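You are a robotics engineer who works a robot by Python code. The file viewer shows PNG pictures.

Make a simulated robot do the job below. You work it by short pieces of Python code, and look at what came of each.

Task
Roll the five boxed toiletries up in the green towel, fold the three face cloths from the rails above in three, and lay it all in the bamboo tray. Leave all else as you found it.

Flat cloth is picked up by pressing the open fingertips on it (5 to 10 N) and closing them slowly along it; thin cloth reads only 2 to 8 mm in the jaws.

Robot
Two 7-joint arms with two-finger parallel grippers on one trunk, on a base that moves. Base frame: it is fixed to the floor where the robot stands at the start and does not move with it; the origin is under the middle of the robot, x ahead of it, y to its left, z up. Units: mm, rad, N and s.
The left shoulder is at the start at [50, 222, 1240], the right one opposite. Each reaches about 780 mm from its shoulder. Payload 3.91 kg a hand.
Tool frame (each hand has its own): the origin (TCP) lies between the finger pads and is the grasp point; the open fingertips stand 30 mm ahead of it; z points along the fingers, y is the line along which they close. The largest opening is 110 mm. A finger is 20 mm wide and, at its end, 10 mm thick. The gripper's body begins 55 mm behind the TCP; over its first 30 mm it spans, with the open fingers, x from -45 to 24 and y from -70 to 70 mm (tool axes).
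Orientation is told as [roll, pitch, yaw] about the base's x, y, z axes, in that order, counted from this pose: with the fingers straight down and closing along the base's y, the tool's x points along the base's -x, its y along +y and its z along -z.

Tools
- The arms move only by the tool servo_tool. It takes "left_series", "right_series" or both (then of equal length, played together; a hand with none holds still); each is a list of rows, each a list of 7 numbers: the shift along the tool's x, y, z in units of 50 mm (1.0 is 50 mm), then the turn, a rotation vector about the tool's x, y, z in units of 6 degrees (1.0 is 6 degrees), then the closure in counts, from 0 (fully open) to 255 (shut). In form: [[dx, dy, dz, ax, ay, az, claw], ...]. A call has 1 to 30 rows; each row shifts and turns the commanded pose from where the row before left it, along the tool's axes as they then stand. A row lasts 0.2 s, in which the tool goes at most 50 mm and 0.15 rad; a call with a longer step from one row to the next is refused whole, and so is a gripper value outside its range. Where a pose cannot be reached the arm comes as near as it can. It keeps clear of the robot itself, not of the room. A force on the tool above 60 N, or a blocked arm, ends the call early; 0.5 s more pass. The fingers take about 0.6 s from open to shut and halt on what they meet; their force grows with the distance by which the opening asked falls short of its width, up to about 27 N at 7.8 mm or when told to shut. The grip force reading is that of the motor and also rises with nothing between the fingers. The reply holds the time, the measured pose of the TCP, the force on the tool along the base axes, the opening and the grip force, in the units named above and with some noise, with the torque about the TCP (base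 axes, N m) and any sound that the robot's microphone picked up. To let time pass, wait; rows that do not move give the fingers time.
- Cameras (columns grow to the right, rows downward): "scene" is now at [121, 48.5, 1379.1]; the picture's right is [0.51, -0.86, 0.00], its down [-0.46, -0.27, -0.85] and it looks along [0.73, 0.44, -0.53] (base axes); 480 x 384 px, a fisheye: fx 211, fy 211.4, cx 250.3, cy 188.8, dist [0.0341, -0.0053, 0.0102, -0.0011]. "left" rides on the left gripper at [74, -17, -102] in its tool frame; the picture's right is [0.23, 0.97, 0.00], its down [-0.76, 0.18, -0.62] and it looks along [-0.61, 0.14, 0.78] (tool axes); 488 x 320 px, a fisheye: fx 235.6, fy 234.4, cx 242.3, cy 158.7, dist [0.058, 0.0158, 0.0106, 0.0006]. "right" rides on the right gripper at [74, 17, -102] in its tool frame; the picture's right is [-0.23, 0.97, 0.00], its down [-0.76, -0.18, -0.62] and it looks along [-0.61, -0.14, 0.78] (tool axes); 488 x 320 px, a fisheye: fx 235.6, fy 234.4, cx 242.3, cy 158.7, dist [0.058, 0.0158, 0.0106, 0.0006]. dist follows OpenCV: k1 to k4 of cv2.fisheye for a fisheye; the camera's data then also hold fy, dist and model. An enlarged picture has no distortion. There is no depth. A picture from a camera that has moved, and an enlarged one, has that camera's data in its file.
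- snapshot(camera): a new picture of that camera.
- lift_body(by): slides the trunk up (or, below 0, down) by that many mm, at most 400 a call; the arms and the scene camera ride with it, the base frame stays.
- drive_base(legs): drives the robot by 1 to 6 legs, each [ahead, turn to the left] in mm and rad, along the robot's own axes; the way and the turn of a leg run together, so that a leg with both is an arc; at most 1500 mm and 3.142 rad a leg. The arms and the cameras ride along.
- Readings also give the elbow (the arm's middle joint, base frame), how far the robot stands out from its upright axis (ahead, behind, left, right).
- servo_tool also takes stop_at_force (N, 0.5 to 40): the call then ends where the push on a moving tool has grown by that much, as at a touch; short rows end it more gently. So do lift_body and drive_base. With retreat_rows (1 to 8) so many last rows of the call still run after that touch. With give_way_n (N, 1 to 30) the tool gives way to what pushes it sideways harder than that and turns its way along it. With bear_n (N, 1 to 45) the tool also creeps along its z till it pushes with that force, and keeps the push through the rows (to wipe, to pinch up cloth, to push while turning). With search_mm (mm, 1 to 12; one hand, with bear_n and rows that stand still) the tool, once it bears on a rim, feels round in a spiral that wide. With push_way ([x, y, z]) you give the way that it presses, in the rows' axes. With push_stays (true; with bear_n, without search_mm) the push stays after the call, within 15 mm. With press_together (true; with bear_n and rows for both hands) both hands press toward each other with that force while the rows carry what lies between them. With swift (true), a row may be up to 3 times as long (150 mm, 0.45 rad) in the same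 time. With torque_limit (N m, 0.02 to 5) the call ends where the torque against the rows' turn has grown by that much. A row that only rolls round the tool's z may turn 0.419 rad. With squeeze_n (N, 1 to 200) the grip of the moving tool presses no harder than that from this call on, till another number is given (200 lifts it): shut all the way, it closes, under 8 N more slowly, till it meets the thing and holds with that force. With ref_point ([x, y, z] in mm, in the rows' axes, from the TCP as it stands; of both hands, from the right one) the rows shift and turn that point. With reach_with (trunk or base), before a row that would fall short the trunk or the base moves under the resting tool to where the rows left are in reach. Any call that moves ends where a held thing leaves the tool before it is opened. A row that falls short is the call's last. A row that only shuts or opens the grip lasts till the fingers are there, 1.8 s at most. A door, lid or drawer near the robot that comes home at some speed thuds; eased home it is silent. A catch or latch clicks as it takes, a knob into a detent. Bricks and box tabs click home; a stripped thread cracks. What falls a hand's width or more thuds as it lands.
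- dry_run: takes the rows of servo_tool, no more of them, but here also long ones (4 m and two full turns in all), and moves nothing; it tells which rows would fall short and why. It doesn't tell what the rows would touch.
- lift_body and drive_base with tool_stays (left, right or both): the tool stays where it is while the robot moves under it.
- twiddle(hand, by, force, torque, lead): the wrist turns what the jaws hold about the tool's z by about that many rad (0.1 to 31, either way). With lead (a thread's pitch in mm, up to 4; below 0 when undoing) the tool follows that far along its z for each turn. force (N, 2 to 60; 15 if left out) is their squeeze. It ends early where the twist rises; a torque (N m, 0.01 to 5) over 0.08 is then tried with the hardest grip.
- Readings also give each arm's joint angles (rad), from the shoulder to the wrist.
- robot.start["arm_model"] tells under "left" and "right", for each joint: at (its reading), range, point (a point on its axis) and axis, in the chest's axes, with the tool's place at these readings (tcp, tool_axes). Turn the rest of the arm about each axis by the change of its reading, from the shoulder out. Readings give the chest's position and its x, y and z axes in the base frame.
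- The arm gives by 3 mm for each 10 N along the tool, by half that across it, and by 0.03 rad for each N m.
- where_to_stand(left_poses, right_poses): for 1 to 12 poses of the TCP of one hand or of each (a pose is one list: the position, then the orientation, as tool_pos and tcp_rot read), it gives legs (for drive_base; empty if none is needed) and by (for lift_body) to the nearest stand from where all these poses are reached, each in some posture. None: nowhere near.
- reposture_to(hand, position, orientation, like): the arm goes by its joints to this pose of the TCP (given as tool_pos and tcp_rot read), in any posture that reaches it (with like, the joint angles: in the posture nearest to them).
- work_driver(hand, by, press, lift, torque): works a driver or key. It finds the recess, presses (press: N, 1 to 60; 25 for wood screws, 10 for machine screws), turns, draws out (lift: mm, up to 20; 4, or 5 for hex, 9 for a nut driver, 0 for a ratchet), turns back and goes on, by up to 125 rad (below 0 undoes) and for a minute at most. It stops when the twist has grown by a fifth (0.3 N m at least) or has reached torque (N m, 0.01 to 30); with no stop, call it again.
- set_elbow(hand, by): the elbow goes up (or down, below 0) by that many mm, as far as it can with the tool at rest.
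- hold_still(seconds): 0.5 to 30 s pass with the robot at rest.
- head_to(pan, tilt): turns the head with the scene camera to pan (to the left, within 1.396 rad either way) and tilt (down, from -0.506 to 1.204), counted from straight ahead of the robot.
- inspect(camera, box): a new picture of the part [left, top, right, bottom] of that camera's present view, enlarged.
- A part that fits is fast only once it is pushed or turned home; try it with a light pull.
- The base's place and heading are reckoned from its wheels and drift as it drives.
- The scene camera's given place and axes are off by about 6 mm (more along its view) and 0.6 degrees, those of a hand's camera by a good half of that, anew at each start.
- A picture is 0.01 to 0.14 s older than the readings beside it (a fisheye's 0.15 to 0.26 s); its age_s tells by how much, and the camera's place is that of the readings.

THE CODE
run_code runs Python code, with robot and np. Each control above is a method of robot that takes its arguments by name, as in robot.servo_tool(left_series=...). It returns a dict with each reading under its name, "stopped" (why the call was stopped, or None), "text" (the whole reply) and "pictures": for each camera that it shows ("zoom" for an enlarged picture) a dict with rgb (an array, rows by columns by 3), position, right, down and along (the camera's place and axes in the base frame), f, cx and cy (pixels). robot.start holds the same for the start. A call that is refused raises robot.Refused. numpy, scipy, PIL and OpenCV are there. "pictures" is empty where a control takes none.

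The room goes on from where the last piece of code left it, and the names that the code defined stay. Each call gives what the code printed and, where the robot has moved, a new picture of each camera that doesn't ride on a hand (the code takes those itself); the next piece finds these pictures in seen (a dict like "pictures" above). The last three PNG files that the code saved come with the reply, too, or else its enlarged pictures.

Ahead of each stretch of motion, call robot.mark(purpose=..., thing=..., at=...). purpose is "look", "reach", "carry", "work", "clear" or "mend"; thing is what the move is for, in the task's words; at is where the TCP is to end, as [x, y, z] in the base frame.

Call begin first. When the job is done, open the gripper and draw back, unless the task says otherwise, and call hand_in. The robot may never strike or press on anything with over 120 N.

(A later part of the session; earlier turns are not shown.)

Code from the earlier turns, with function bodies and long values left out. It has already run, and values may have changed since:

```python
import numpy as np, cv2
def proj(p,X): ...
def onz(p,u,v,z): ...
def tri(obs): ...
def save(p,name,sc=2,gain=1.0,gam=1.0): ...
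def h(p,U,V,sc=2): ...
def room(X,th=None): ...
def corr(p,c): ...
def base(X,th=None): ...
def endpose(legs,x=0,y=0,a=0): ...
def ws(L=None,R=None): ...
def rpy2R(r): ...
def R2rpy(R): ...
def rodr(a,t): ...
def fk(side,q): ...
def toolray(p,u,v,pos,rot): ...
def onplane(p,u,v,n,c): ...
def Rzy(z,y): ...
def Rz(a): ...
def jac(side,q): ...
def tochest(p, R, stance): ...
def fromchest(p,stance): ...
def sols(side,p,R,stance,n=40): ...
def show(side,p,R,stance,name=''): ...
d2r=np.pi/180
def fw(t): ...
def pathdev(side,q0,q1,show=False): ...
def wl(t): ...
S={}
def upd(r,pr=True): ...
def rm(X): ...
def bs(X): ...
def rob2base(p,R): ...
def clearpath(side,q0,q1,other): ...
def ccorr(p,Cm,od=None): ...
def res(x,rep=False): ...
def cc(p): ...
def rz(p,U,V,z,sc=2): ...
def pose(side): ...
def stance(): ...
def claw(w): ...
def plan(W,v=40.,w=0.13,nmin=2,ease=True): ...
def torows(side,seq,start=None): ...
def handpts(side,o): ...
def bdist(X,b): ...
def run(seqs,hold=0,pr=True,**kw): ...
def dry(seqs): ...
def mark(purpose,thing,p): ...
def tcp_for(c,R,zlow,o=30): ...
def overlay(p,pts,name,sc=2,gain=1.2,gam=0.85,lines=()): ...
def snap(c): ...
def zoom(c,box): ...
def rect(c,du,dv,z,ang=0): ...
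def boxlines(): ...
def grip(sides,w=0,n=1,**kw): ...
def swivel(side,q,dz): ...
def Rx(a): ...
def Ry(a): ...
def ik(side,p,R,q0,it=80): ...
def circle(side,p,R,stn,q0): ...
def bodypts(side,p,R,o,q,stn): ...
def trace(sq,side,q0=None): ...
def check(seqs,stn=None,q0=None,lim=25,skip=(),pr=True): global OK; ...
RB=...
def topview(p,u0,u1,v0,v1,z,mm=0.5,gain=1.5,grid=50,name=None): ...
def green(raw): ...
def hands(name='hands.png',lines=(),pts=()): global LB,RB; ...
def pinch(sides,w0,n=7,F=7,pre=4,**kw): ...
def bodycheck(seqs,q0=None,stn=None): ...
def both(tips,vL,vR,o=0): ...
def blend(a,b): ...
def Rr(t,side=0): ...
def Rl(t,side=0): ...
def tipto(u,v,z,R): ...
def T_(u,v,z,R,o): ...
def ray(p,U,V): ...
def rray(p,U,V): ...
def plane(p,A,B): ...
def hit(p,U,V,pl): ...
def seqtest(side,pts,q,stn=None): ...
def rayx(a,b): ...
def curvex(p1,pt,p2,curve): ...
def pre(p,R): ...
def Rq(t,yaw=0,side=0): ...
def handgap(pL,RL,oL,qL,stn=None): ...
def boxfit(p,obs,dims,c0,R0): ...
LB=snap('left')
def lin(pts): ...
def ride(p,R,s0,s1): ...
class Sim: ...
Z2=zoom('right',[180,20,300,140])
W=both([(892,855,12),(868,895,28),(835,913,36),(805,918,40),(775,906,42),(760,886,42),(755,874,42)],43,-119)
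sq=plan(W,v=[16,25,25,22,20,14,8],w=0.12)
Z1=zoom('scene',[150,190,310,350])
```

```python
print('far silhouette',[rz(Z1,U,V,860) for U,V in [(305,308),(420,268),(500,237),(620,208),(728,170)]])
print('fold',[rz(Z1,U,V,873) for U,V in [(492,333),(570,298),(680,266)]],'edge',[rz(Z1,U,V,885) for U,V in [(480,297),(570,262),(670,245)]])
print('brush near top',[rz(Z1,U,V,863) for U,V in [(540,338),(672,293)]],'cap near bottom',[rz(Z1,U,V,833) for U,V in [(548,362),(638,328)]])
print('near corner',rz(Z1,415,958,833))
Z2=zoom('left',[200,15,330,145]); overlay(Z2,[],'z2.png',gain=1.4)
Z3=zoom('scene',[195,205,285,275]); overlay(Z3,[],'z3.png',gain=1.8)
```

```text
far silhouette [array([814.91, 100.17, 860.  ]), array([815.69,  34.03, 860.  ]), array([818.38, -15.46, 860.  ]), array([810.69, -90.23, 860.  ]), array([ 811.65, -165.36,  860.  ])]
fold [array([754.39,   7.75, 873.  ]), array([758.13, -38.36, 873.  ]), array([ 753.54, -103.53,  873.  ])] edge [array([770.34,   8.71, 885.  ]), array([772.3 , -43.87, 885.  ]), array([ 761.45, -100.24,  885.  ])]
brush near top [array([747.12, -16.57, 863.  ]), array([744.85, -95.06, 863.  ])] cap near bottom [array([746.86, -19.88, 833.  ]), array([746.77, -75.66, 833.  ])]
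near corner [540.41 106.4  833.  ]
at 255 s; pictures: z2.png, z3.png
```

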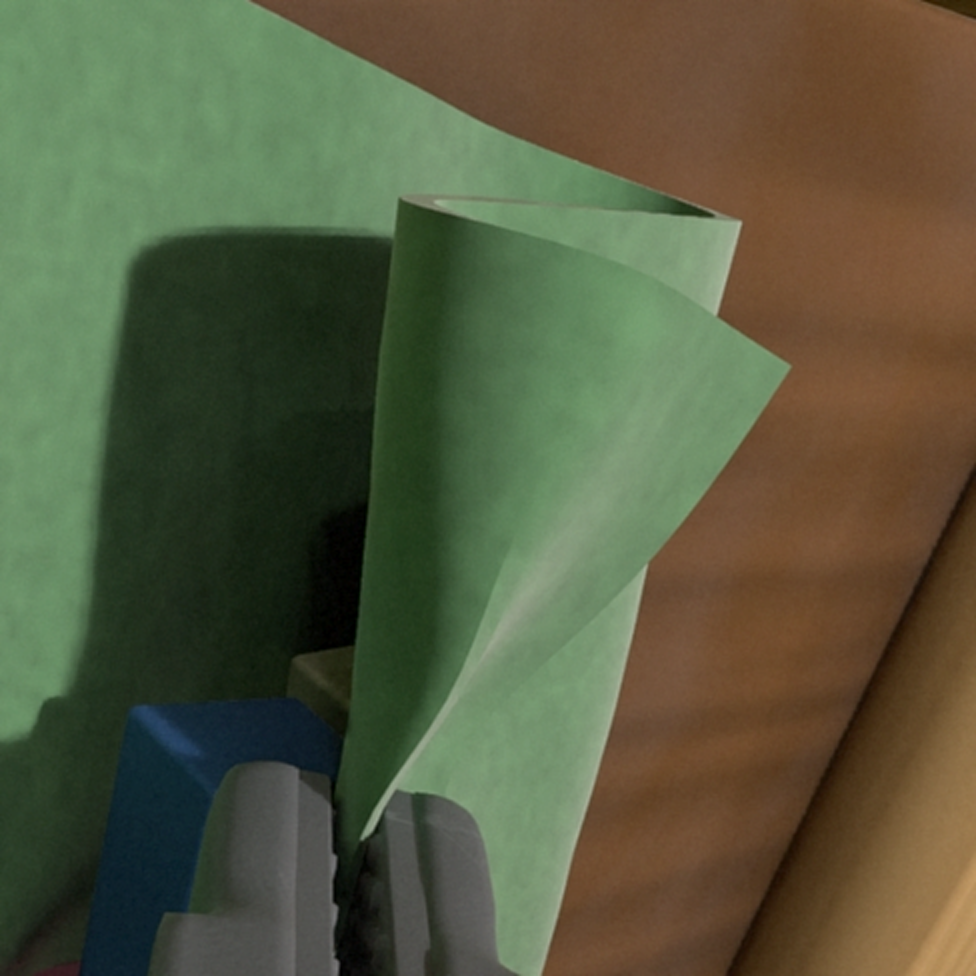

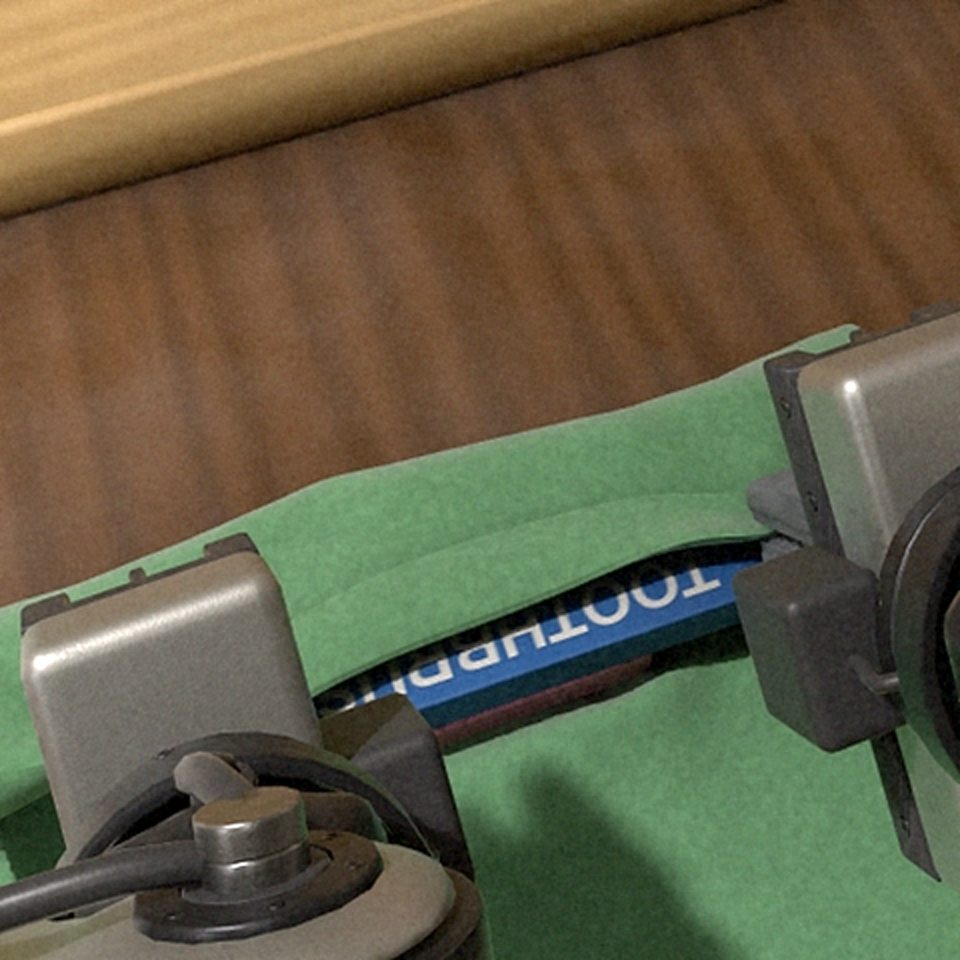

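```python
W=both([(758,880,42,16),(760,885,42,28),(735,884,42,30),(712,888,40,32)],43,-119)
sq=plan(W,v=[4,3,14,18],w=0.12); check(sq); bodycheck(sq)
if OK:
    mark('clear','green towel',sq['right'][-1][0]); run(sq)
hands()
Z1=zoom('scene',[150,190,310,350]); overlay(Z1,[],'z1.png',gain=1.6)
```

```text
left rows 9 ikerr 0.0001 margin 0.1 J 6 q [0.95, 0.2, -1.79, 2.07, 0.24, -1.91, 0.4] elbow [ 699.  302. 1064.]
     {}
right rows 9 ikerr 0.0001 margin 0.14 J 4 q [-0.34, 0.2, -0.31, 2.38, -0.08, -1.32, -1.33] elbow [ 308. -185.  956.]
     {}
  torso left {}
  torso right {'fore': (37, 8)}
at 255 s; pictures: hands.png, z1.png
```

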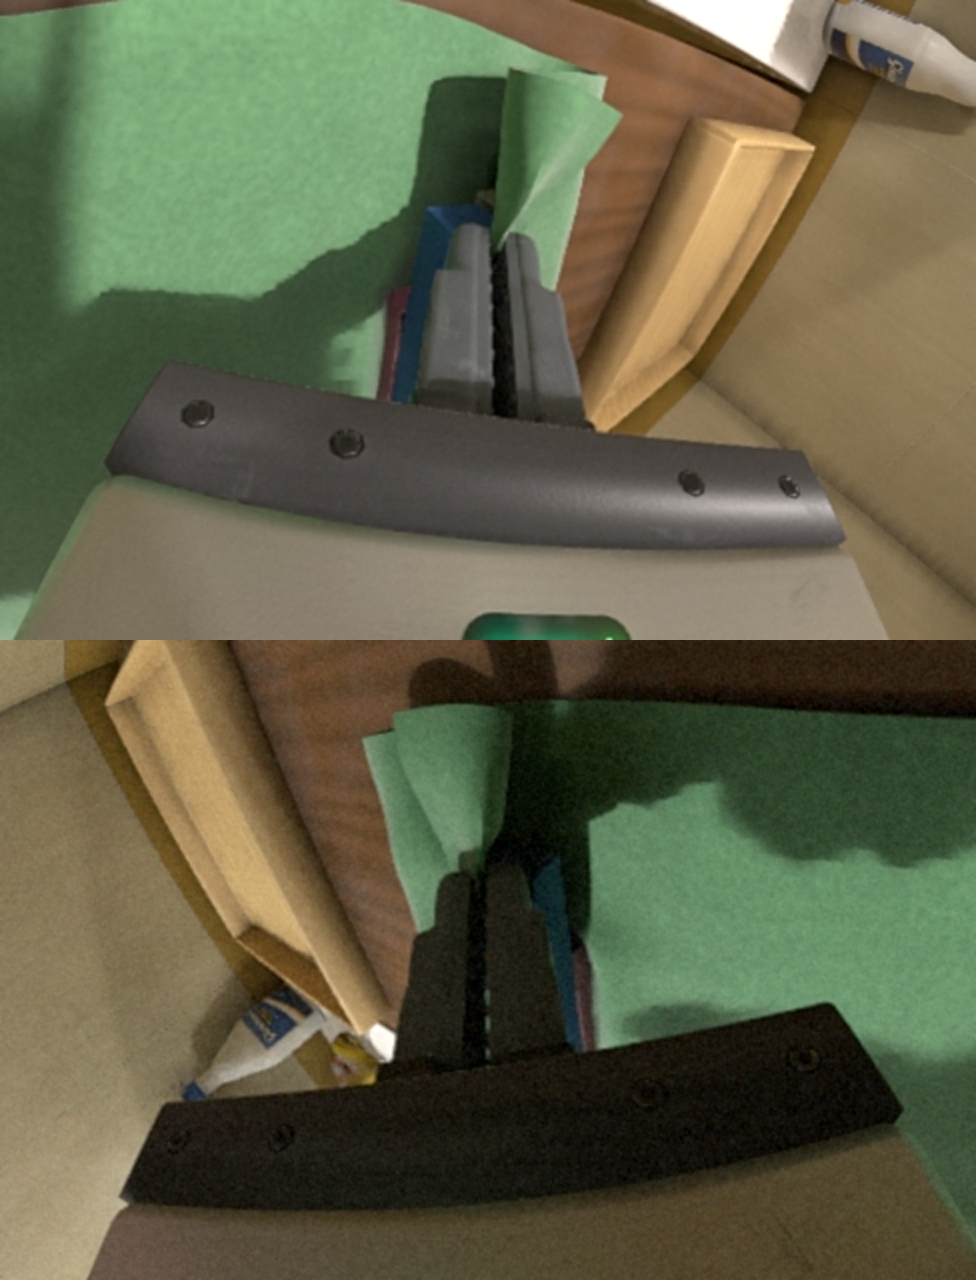

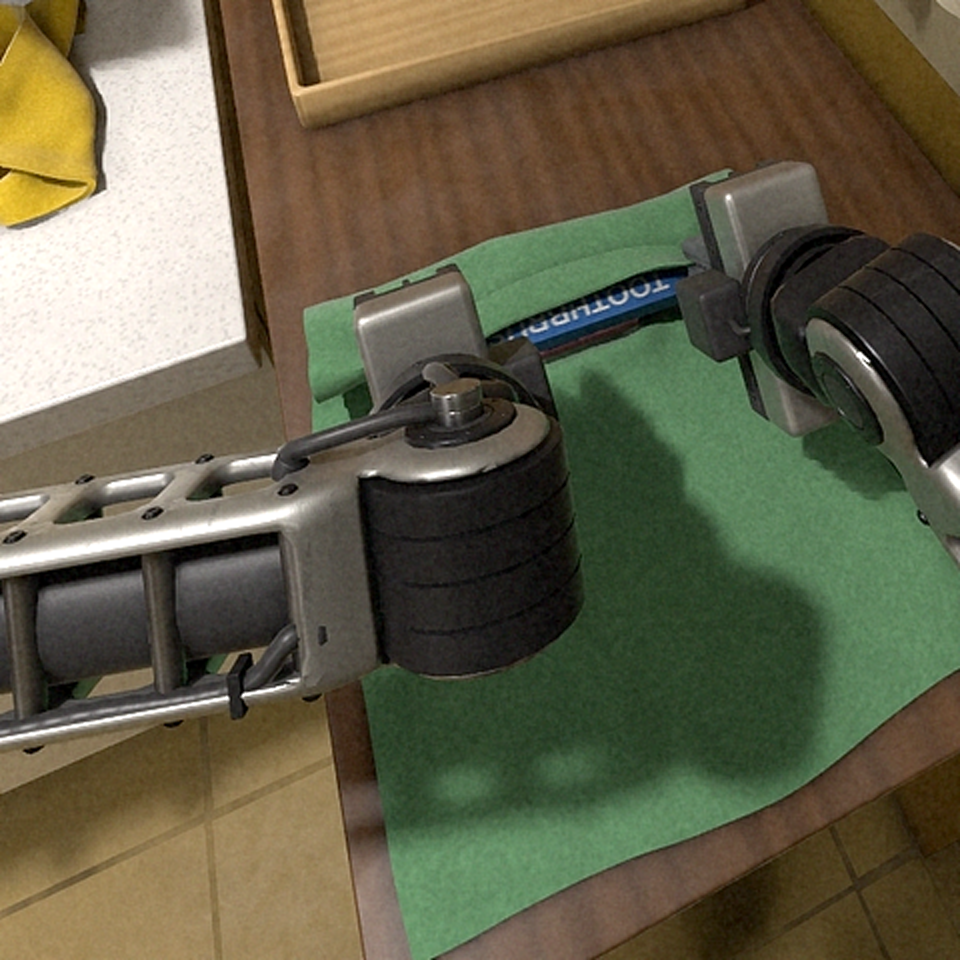

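```python
W=both([(758,880,42,16),(760,885,42,28),(738,884,43,30)],43,-119)
sq=plan(W,v=[4,3,12],w=0.12); check(sq); bodycheck(sq)
if OK:
    mark('clear','green towel',sq['right'][-1][0]); run(sq,pr=False)
hands()
Z1=zoom('scene',[150,190,310,350]); overlay(Z1,[],'z1.png',gain=1.6)
```

```text
left rows 8 ikerr 0.0001 margin 0.14 J 6 q [0.75, 0.25, -1.61, 2.02, 0.0, -1.87, 0.15] elbow [ 663.  321. 1024.]
     {}
right rows 8 ikerr 0.0001 margin 0.21 J 4 q [-0.29, 0.19, -0.31, 2.3, -0.08, -1.24, -1.33] elbow [ 322. -183.  952.]
     {}
  torso left {}
  torso right {'fore': (39, 6)}
at 257 s; pictures: scene, hands.png, z1.png
```

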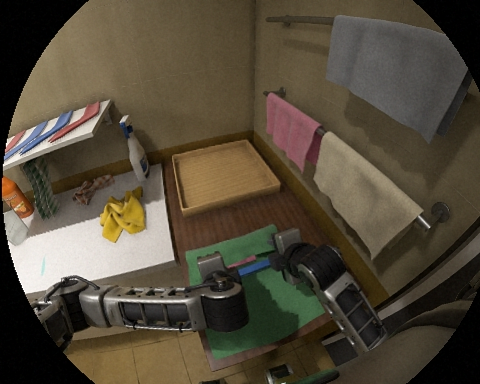

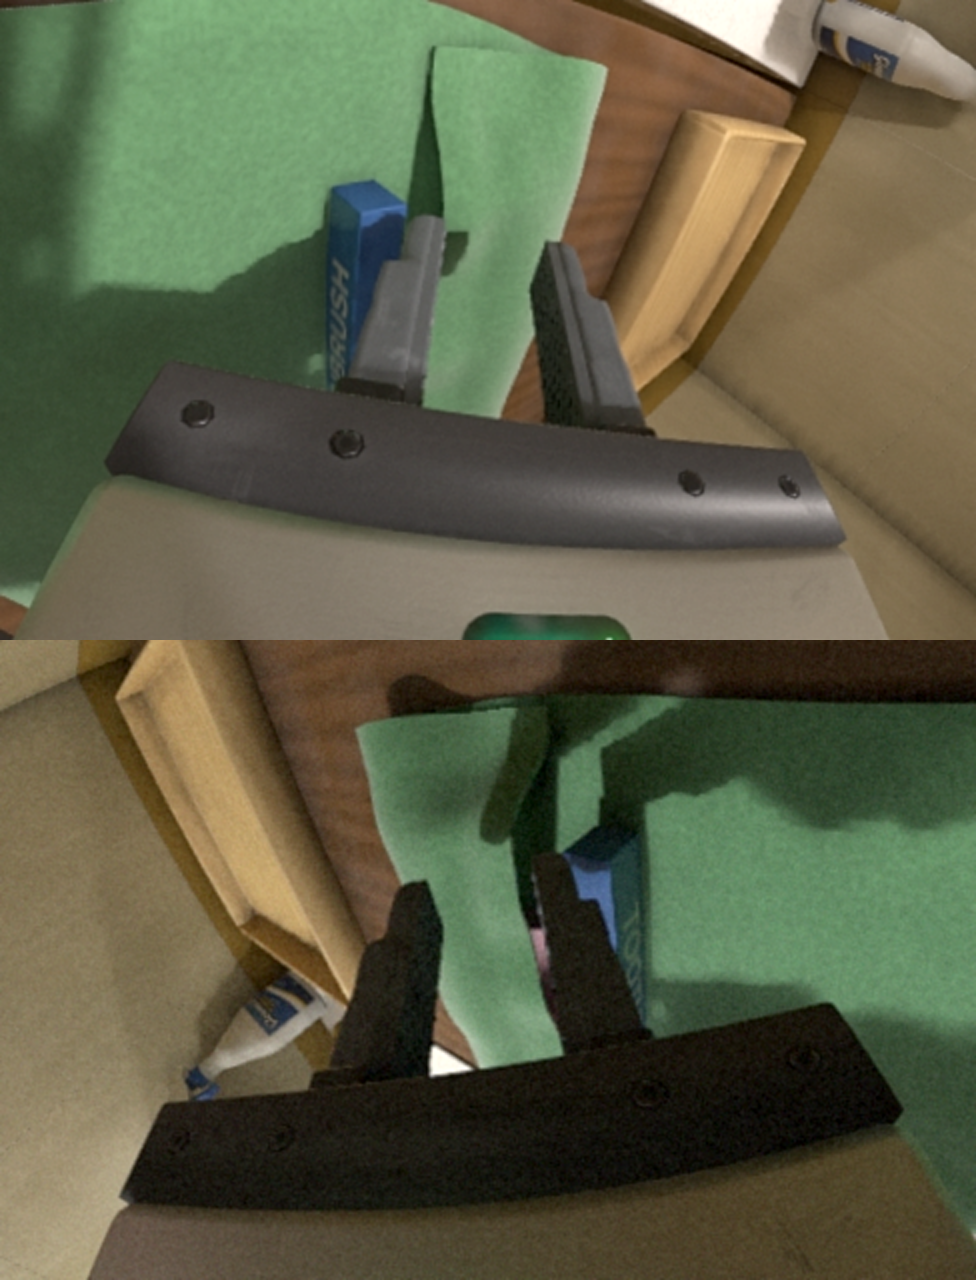

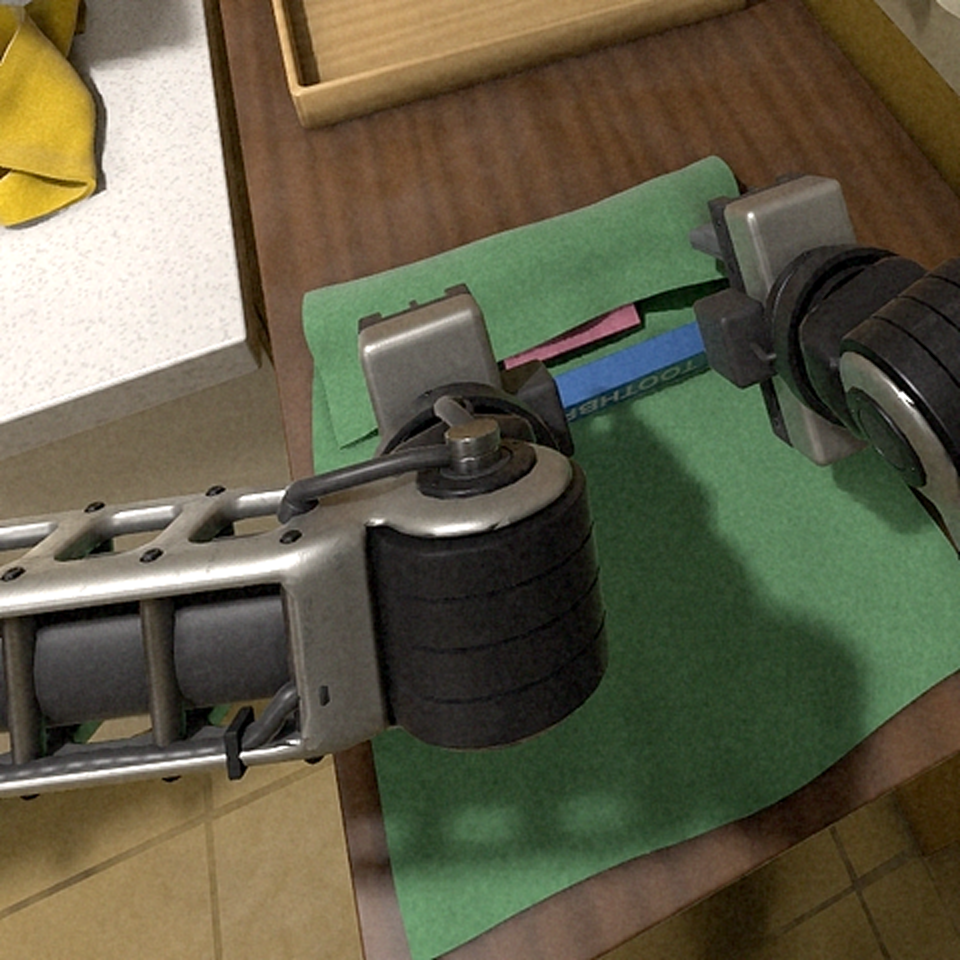

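```python
Z2=zoom('left',[130,10,310,200]); overlay(Z2,[],'z2.png',gain=1.5)
Z3=zoom('scene',[190,205,290,285]); overlay(Z3,[],'z3.png',gain=1.8)
Z4=zoom('right',[170,20,350,220]); overlay(Z4,[],'z4.png',gain=2.0)
```

```text
at 257 s; pictures: z2.png, z3.png, z4.png
```

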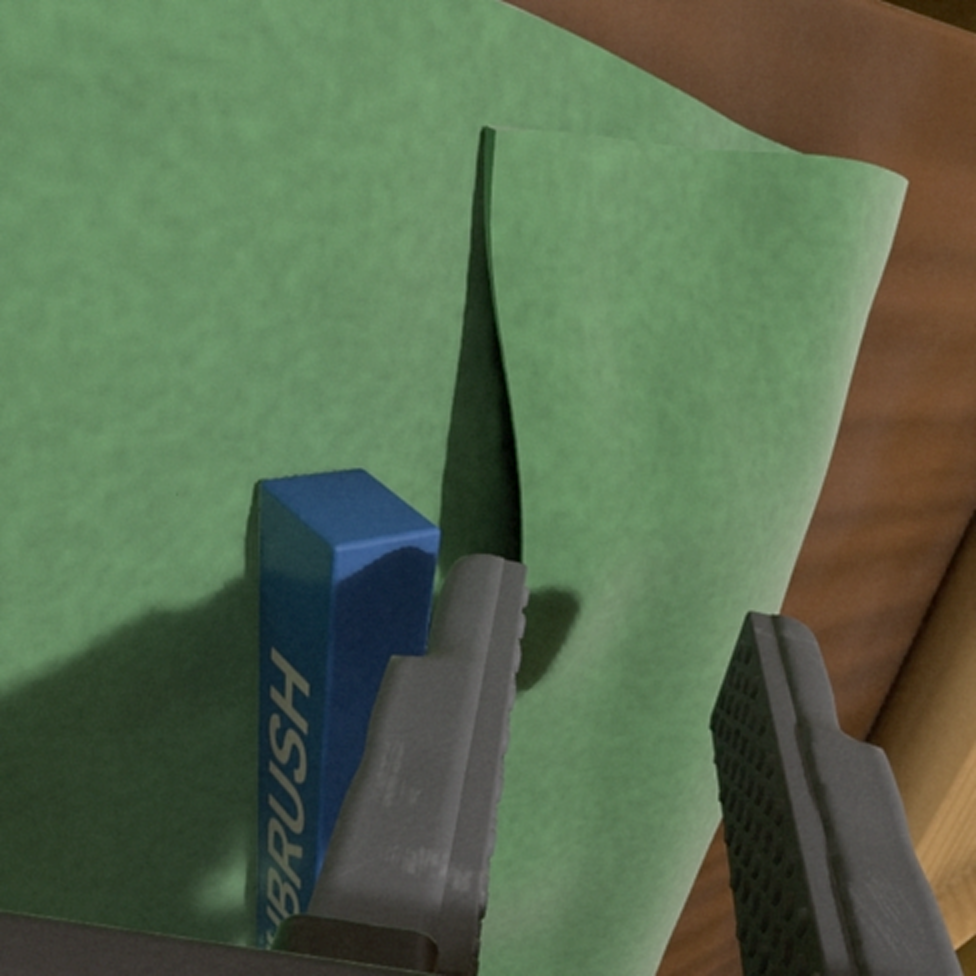

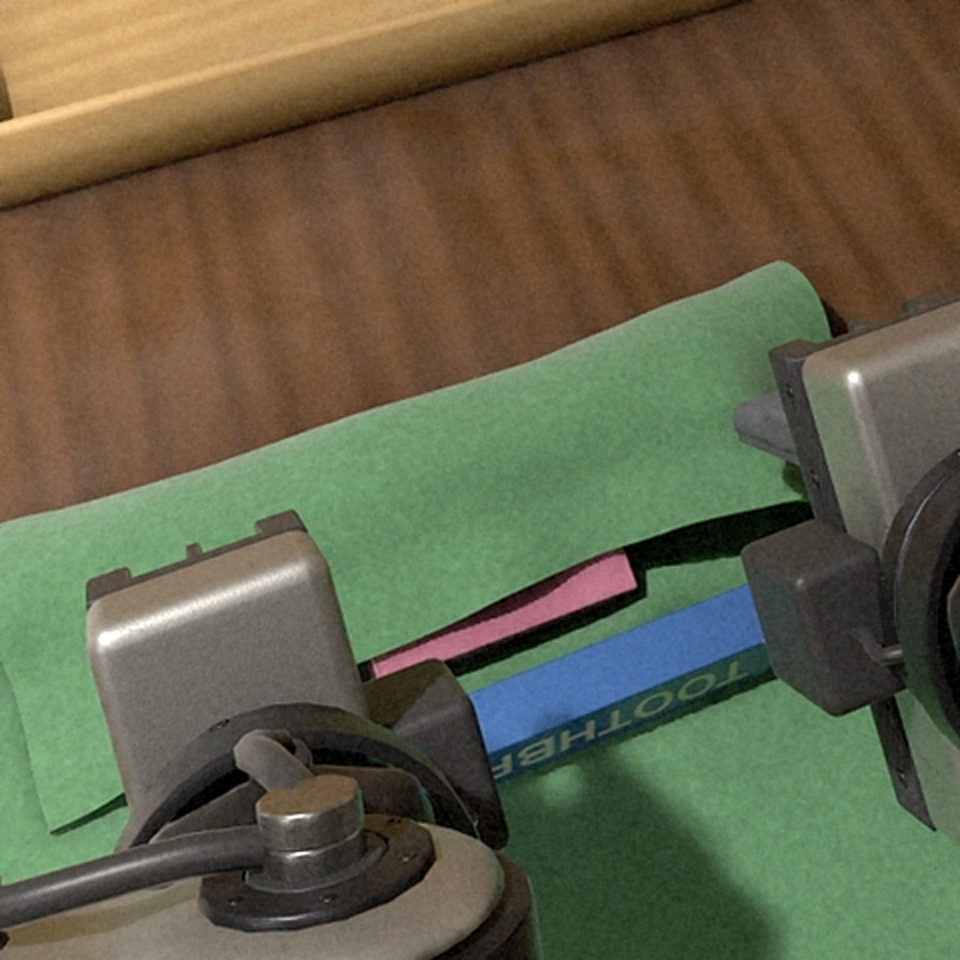

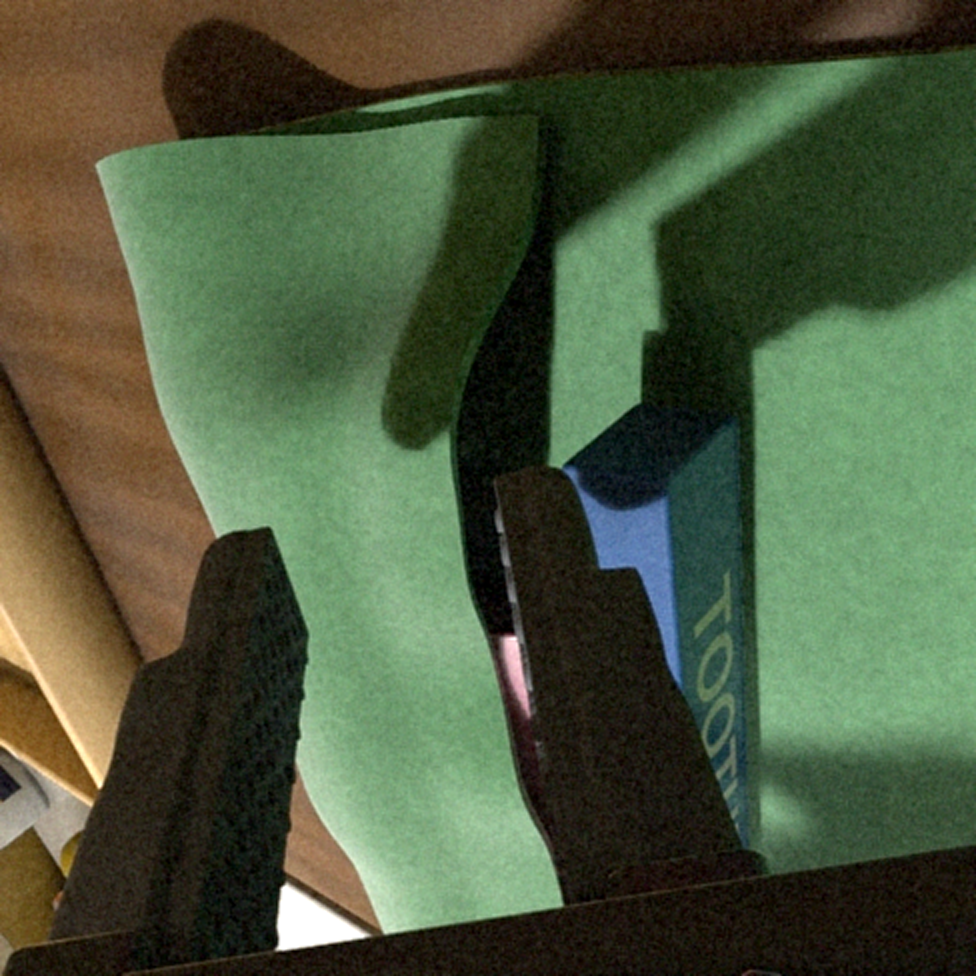

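```python
cv=[(358,665),(420,636),(510,590),(570,565),(625,545),(720,517),(808,500)]
for pt in [(470,370),(452,450),(465,570),(495,660),(520,780),(562,890)]: print(pt,curvex(Z4,pt,Z3,cv))
print('L corner',rayx(rray(Z2,493,128),rray(Z3,53,830)),[curvex(Z2,pt,Z3,[(53,830),(125,793)]) for pt in [(495,280)]])
print('L edge z850',[rz(Z2,U,V,852) for U,V in [(510,400),(522,550)]],'R corner',rz(Z4,537,117,838))
print('brush L',[rz(Z2,U,V,854) for U,V in [(335,548),(437,530)]],[rz(Z2,U,V,833) for U,V in [(260,480),(360,470)]])
print('brush R',[rz(Z4,U,V,854) for U,V in [(565,466),(665,475)]],[rz(Z4,U,V,833) for U,V in [(640,405),(737,415)]])
print('brush scene',[rz(Z3,U,V,854) for U,V in [(470,692),(487,753),(748,585),(762,642)]])
print('cap',[rz(Z3,U,V,847) for U,V in [(375,678),(637,588)]])
print('far bulge',[rz(Z3,U,V,855) for U,V in [(0,522),(300,433),(550,355),(780,262)]])
```

```text
(470, 370) (array([ 754.24, -128.52,  839.79]), np.float64(0.06073575116418748))
(452, 450) (array([ 745.9 , -122.85,  856.51]), np.float64(0.03606264812545953))
(465, 570) (array([750.8 , -96.77, 854.56]), np.float64(0.09459937880175744))
(495, 660) (array([756.89, -67.09, 845.68]), np.float64(0.0017161553270647655))
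(520, 780) (array([754.24, -34.98, 848.28]), np.float64(0.042512798372983066))
(562, 890) (array([751.72,   6.66, 844.11]), np.float64(0.05661714011264385))
L corner (array([741.88,  96.97, 834.67]), np.float64(1.6247075344249453)) [(array([743.88,  77.14, 836.75]), np.float64(0.43408220637888384))]
L edge z850 [array([737.12,  65.  , 852.  ]), array([745.03,  39.07, 852.  ])] R corner [ 734.64 -166.45  838.  ]
brush L [array([707.96,  46.54, 854.  ]), array([725.23,  46.71, 854.  ])] [array([707.8 ,  47.06, 833.  ]), array([724.95,  46.83, 833.  ])]
brush R [array([ 725.19, -121.99,  854.  ]), array([ 707.83, -123.4 ,  854.  ])] [array([ 724.98, -122.21,  833.  ]), array([ 708.02, -122.54,  833.  ])]
brush scene [array([727.74, -17.92, 854.  ]), array([710.09, -16.53, 854.  ]), array([ 727.74, -103.2 ,  854.  ]), array([710.68, -99.33, 854.  ])]
cap [array([744.73,   4.69, 847.  ]), array([742.2 , -74.65, 847.  ])]
far bulge [array([827.72,  93.93, 855.  ]), array([824.  ,   3.41, 855.  ]), array([822.01, -78.5 , 855.  ]), array([ 827.88, -163.42,  855.  ])]
at 257 s; pictures: none, as the robot has not moved
```

```python
W={'left':[T_(750,35,869,Rl(37),26),T_(754,33,857,Rl(35),26),T_(757,33,850.5,Rl(35),26)],
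   'right':[T_(750,-105,871,Rr(38),26),T_(755,-102,860,Rr(36),26),T_(758,-102,854,Rr(36),26)]}
sq=plan(W,v=[12,8,5],w=0.1); check(sq)
if OK:
    mark('mend','green towel, flap edge',sq['right'][-1][0]); run(sq,pr=False); print(room(S['left_wrist_force']),room(S['right_wrist_force']))
    grip(['left','right'],0); print(S['left_opening'],S['right_opening'],S['left_gripper_force'],S['right_gripper_force'])
    if min(S['left_opening'],S['right_opening'])>1.5:
        sq=plan(both([(762,878,35),(785,912,35),(825,928,35)],33,-102),v=[16,25,25]); check(sq)
        if OK: run(sq,pr=False)
hands()
Z1=zoom('scene',[150,170,310,330]); overlay(Z1,[],'z1.png',gain=1.6)
```

```text
left rows 7 ikerr 0.0001 margin 0.16 J 6 q [0.74, 0.24, -1.53, 1.88, 0.14, -1.72, 0.08] elbow [ 662.  320. 1023.]
     {('tip', 'table'): (7.3, 6)}
right rows 7 ikerr 0.0 margin 0.23 J 4 q [-0.16, 0.12, -0.35, 2.14, -0.08, -1.34, -1.33] elbow [ 362. -169.  943.]
     {('tip', 'table'): (10.5, 6)}
[-1.32  0.24 -1.8 ] [ 0.34  1.12 -1.2 ]
2.4 0.0 27.6 21.8
at 260 s; pictures: scene, hands.png, z1.png
```

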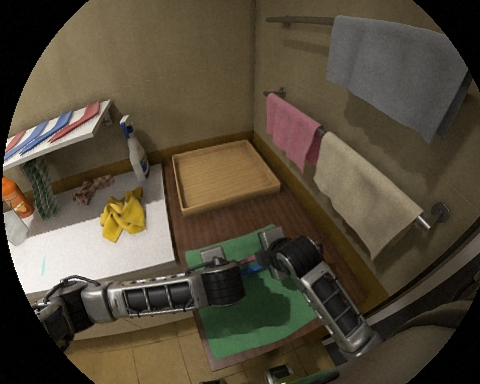

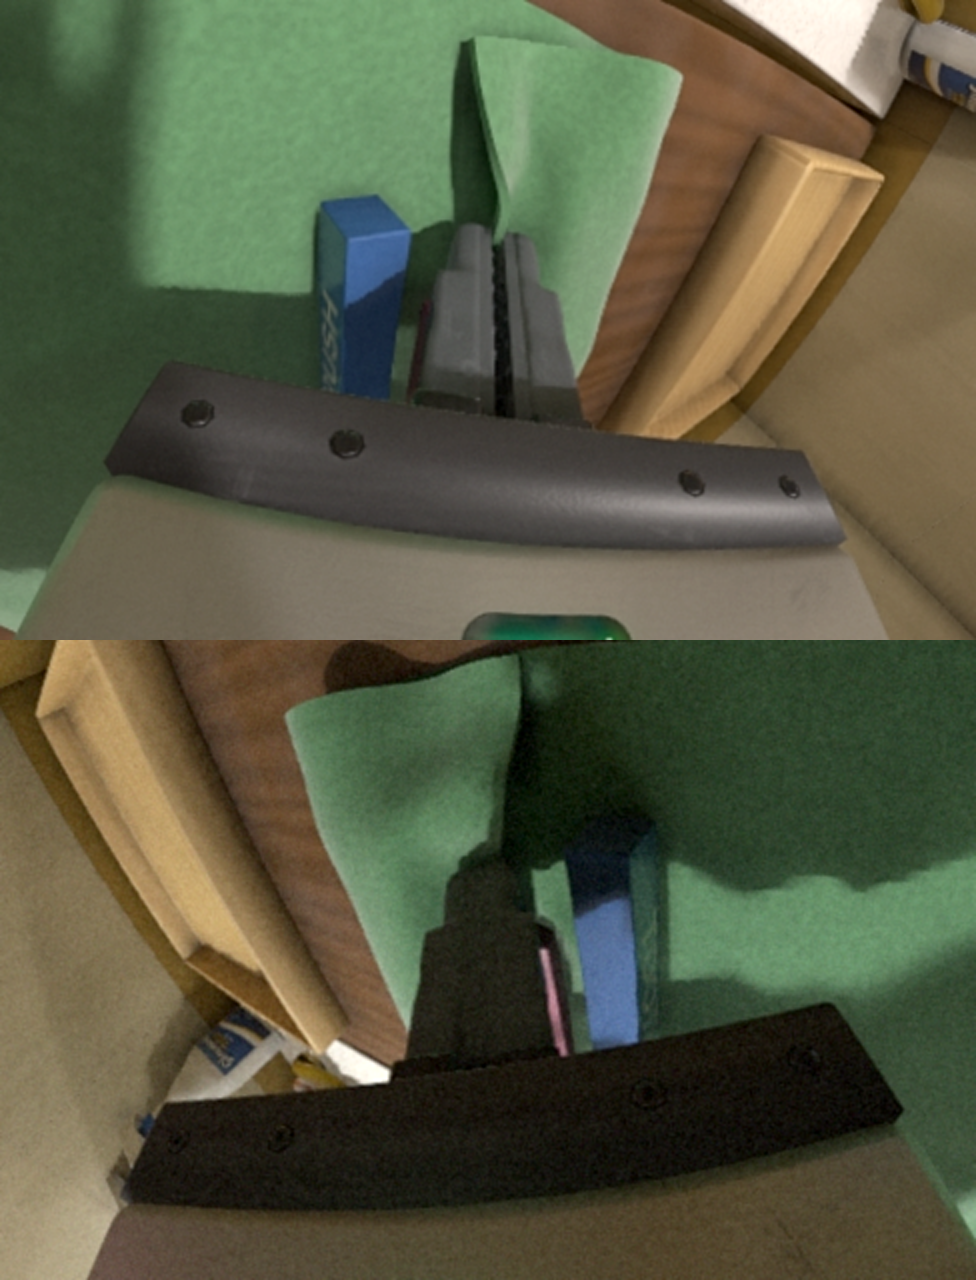

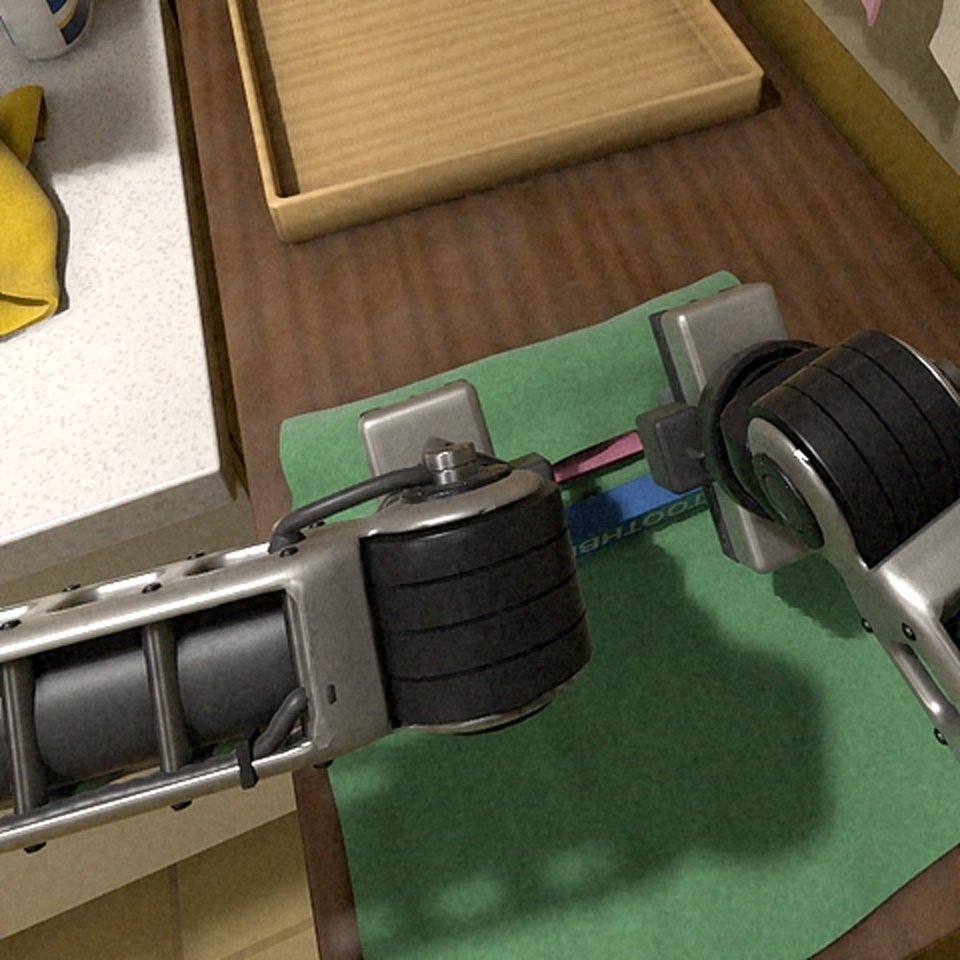

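```python
Z4=zoom('right',[190,0,330,160]); overlay(Z4,[],'z4.png',gain=3.0,gam=0.7)
print(pose('right')[0]+30*pose('right')[1][:,2])
```

```text
[ 757.55 -102.11  854.49]
at 260 s; pictures: z4.png
```

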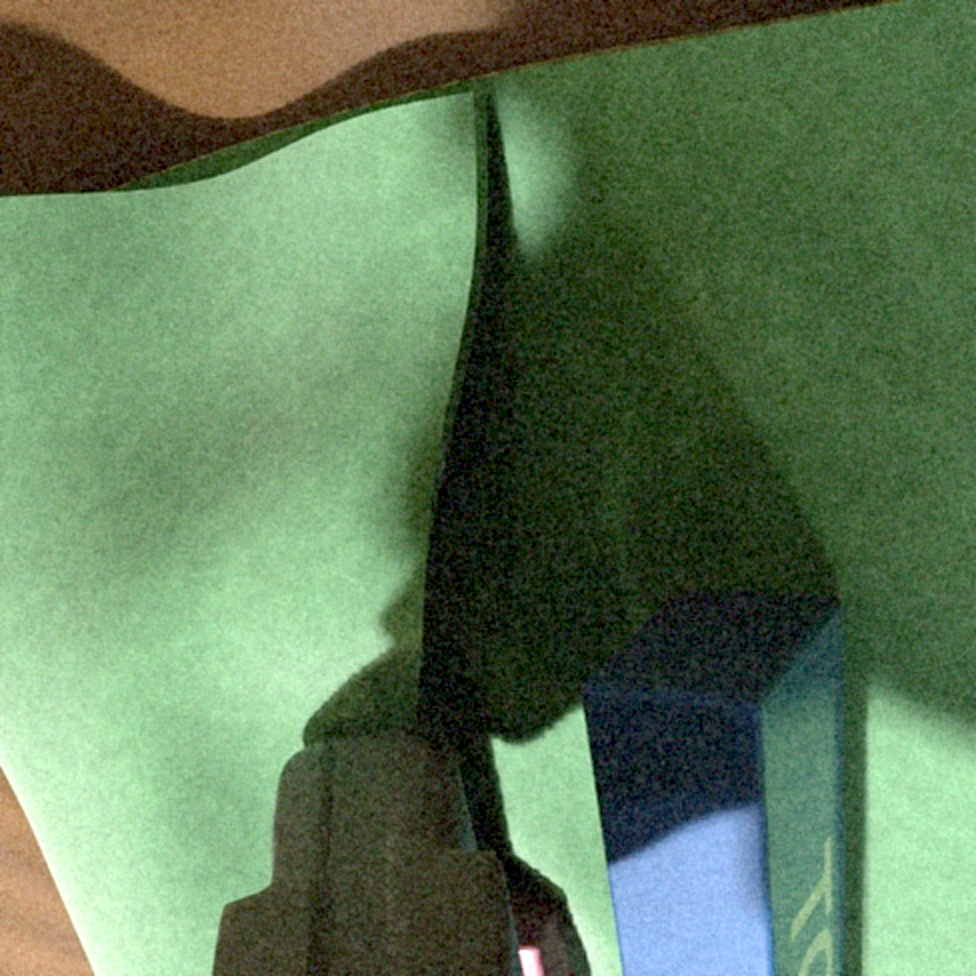

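```python
def Tlow(u,v,z,t,o,Rf): return T_(u+o/2*np.cos(t*d2r),v,z+o/2*np.sin(t*d2r),Rf(t),o)
W={'right':[Tlow(747,-103,858,36,22,Rr),Tlow(744,-104,849,36,42,Rr),Tlow(746,-104,841.5,36,46,Rr),Tlow(765,-104,844,36,44,Rr),Tlow(765,-104,857,36,30,Rr),Tlow(764,-104,863,36,10,Rr),Tlow(764,-104,864,36,0,Rr)]}
sq=plan(W,v=[5,5,5,9,5,4,3],w=0.1); check(sq)
if OK:
    run(sq,pr=False); grip(['right'],0); print(S['right_opening'],S['right_gripper_force'],room(S['right_wrist_force']))
Z4=zoom('right',[190,0,330,160]); overlay(Z4,[],'z4.png',gain=3.0,gam=0.7)
```

```text
right rows 15 ikerr 0.0001 margin 0.34 J 4 q [-0.13, 0.11, -0.34, 2.15, -0.07, -1.38, -1.35] elbow [ 371. -166.  943.]
     {('tip', 'table'): (5.8, 5), ('fing', 'table'): (23.6, 5)}
2.2 27.3 [ 0.42 -0.44 -1.4 ]
at 264 s; pictures: scene, z4.png
```

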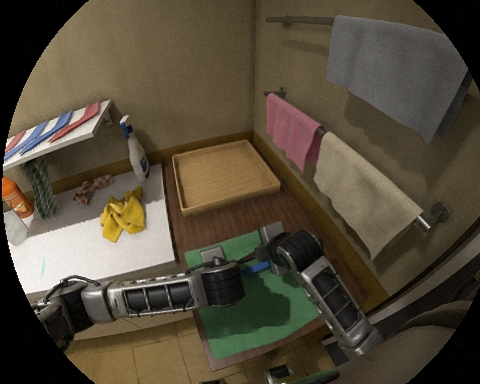

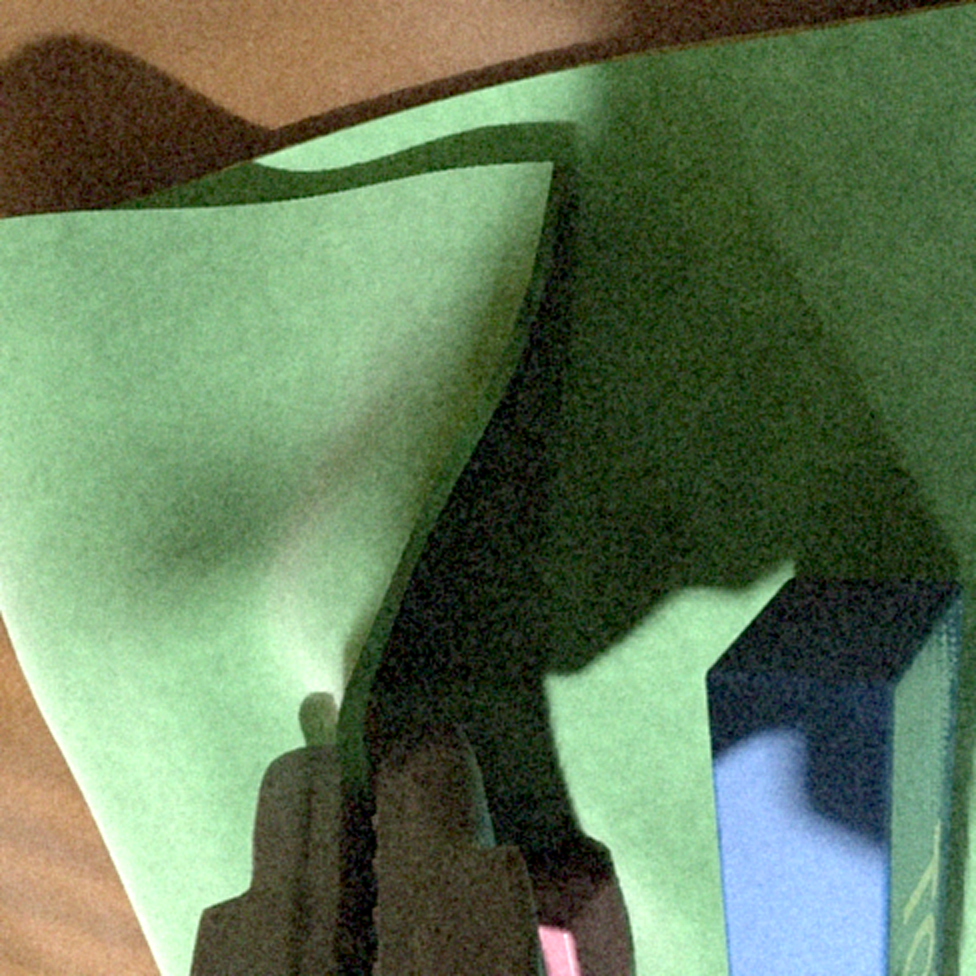

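```python
sq=plan(both([(768,882,35),(790,914,35),(828,928,34),(872,908,30),(900,875,25),(914,845,22)],33,-104),v=[16,28,30,30,28,18]); check(sq)
if OK:
    mark('mend','green towel, laying the flap back',sq['right'][-1][0]); run(sq,pr=False)
    sq=plan({'left':[T_(916,33,850,Rl(22),24),T_(905,35,885,Rl(18,-5),30),T_(810,30,905,Rl(10,-12),32),T_(722,15,890,Rl(3,-12),32)]},v=[4,25,45,40]); q=check(sq)['left']; print(handgap(*sq['left'][-1],q))
hands()
Z1=zoom('scene',[150,170,310,330]); overlay(Z1,[],'z1.png',gain=1.6)
```

```text
left rows 12 ikerr 0.0 margin 0.2 J 6 q [0.93, 0.16, -1.25, 1.27, 0.56, -1.4, -0.38] elbow [ 701.  290. 1067.]
     {('tip', 'table'): (11.3, 11)}
right rows 12 ikerr 0.0 margin 0.33 J 4 q [0.5, -0.05, -0.29, 1.37, 0.04, -1.48, -1.42] elbow [ 553. -146.  987.]
     {('tip', 'table'): (11.3, 11)}
left rows 9 ikerr 0.0 margin 0.34 J 6 q [0.74, 0.29, -1.16, 1.91, 0.8, -1.67, -0.11] elbow [ 666.  336. 1030.]
     {('tip', 'table'): (10.6, 0)}
(75, 'box', 'fore')
at 266 s; pictures: scene, hands.png, z1.png
```

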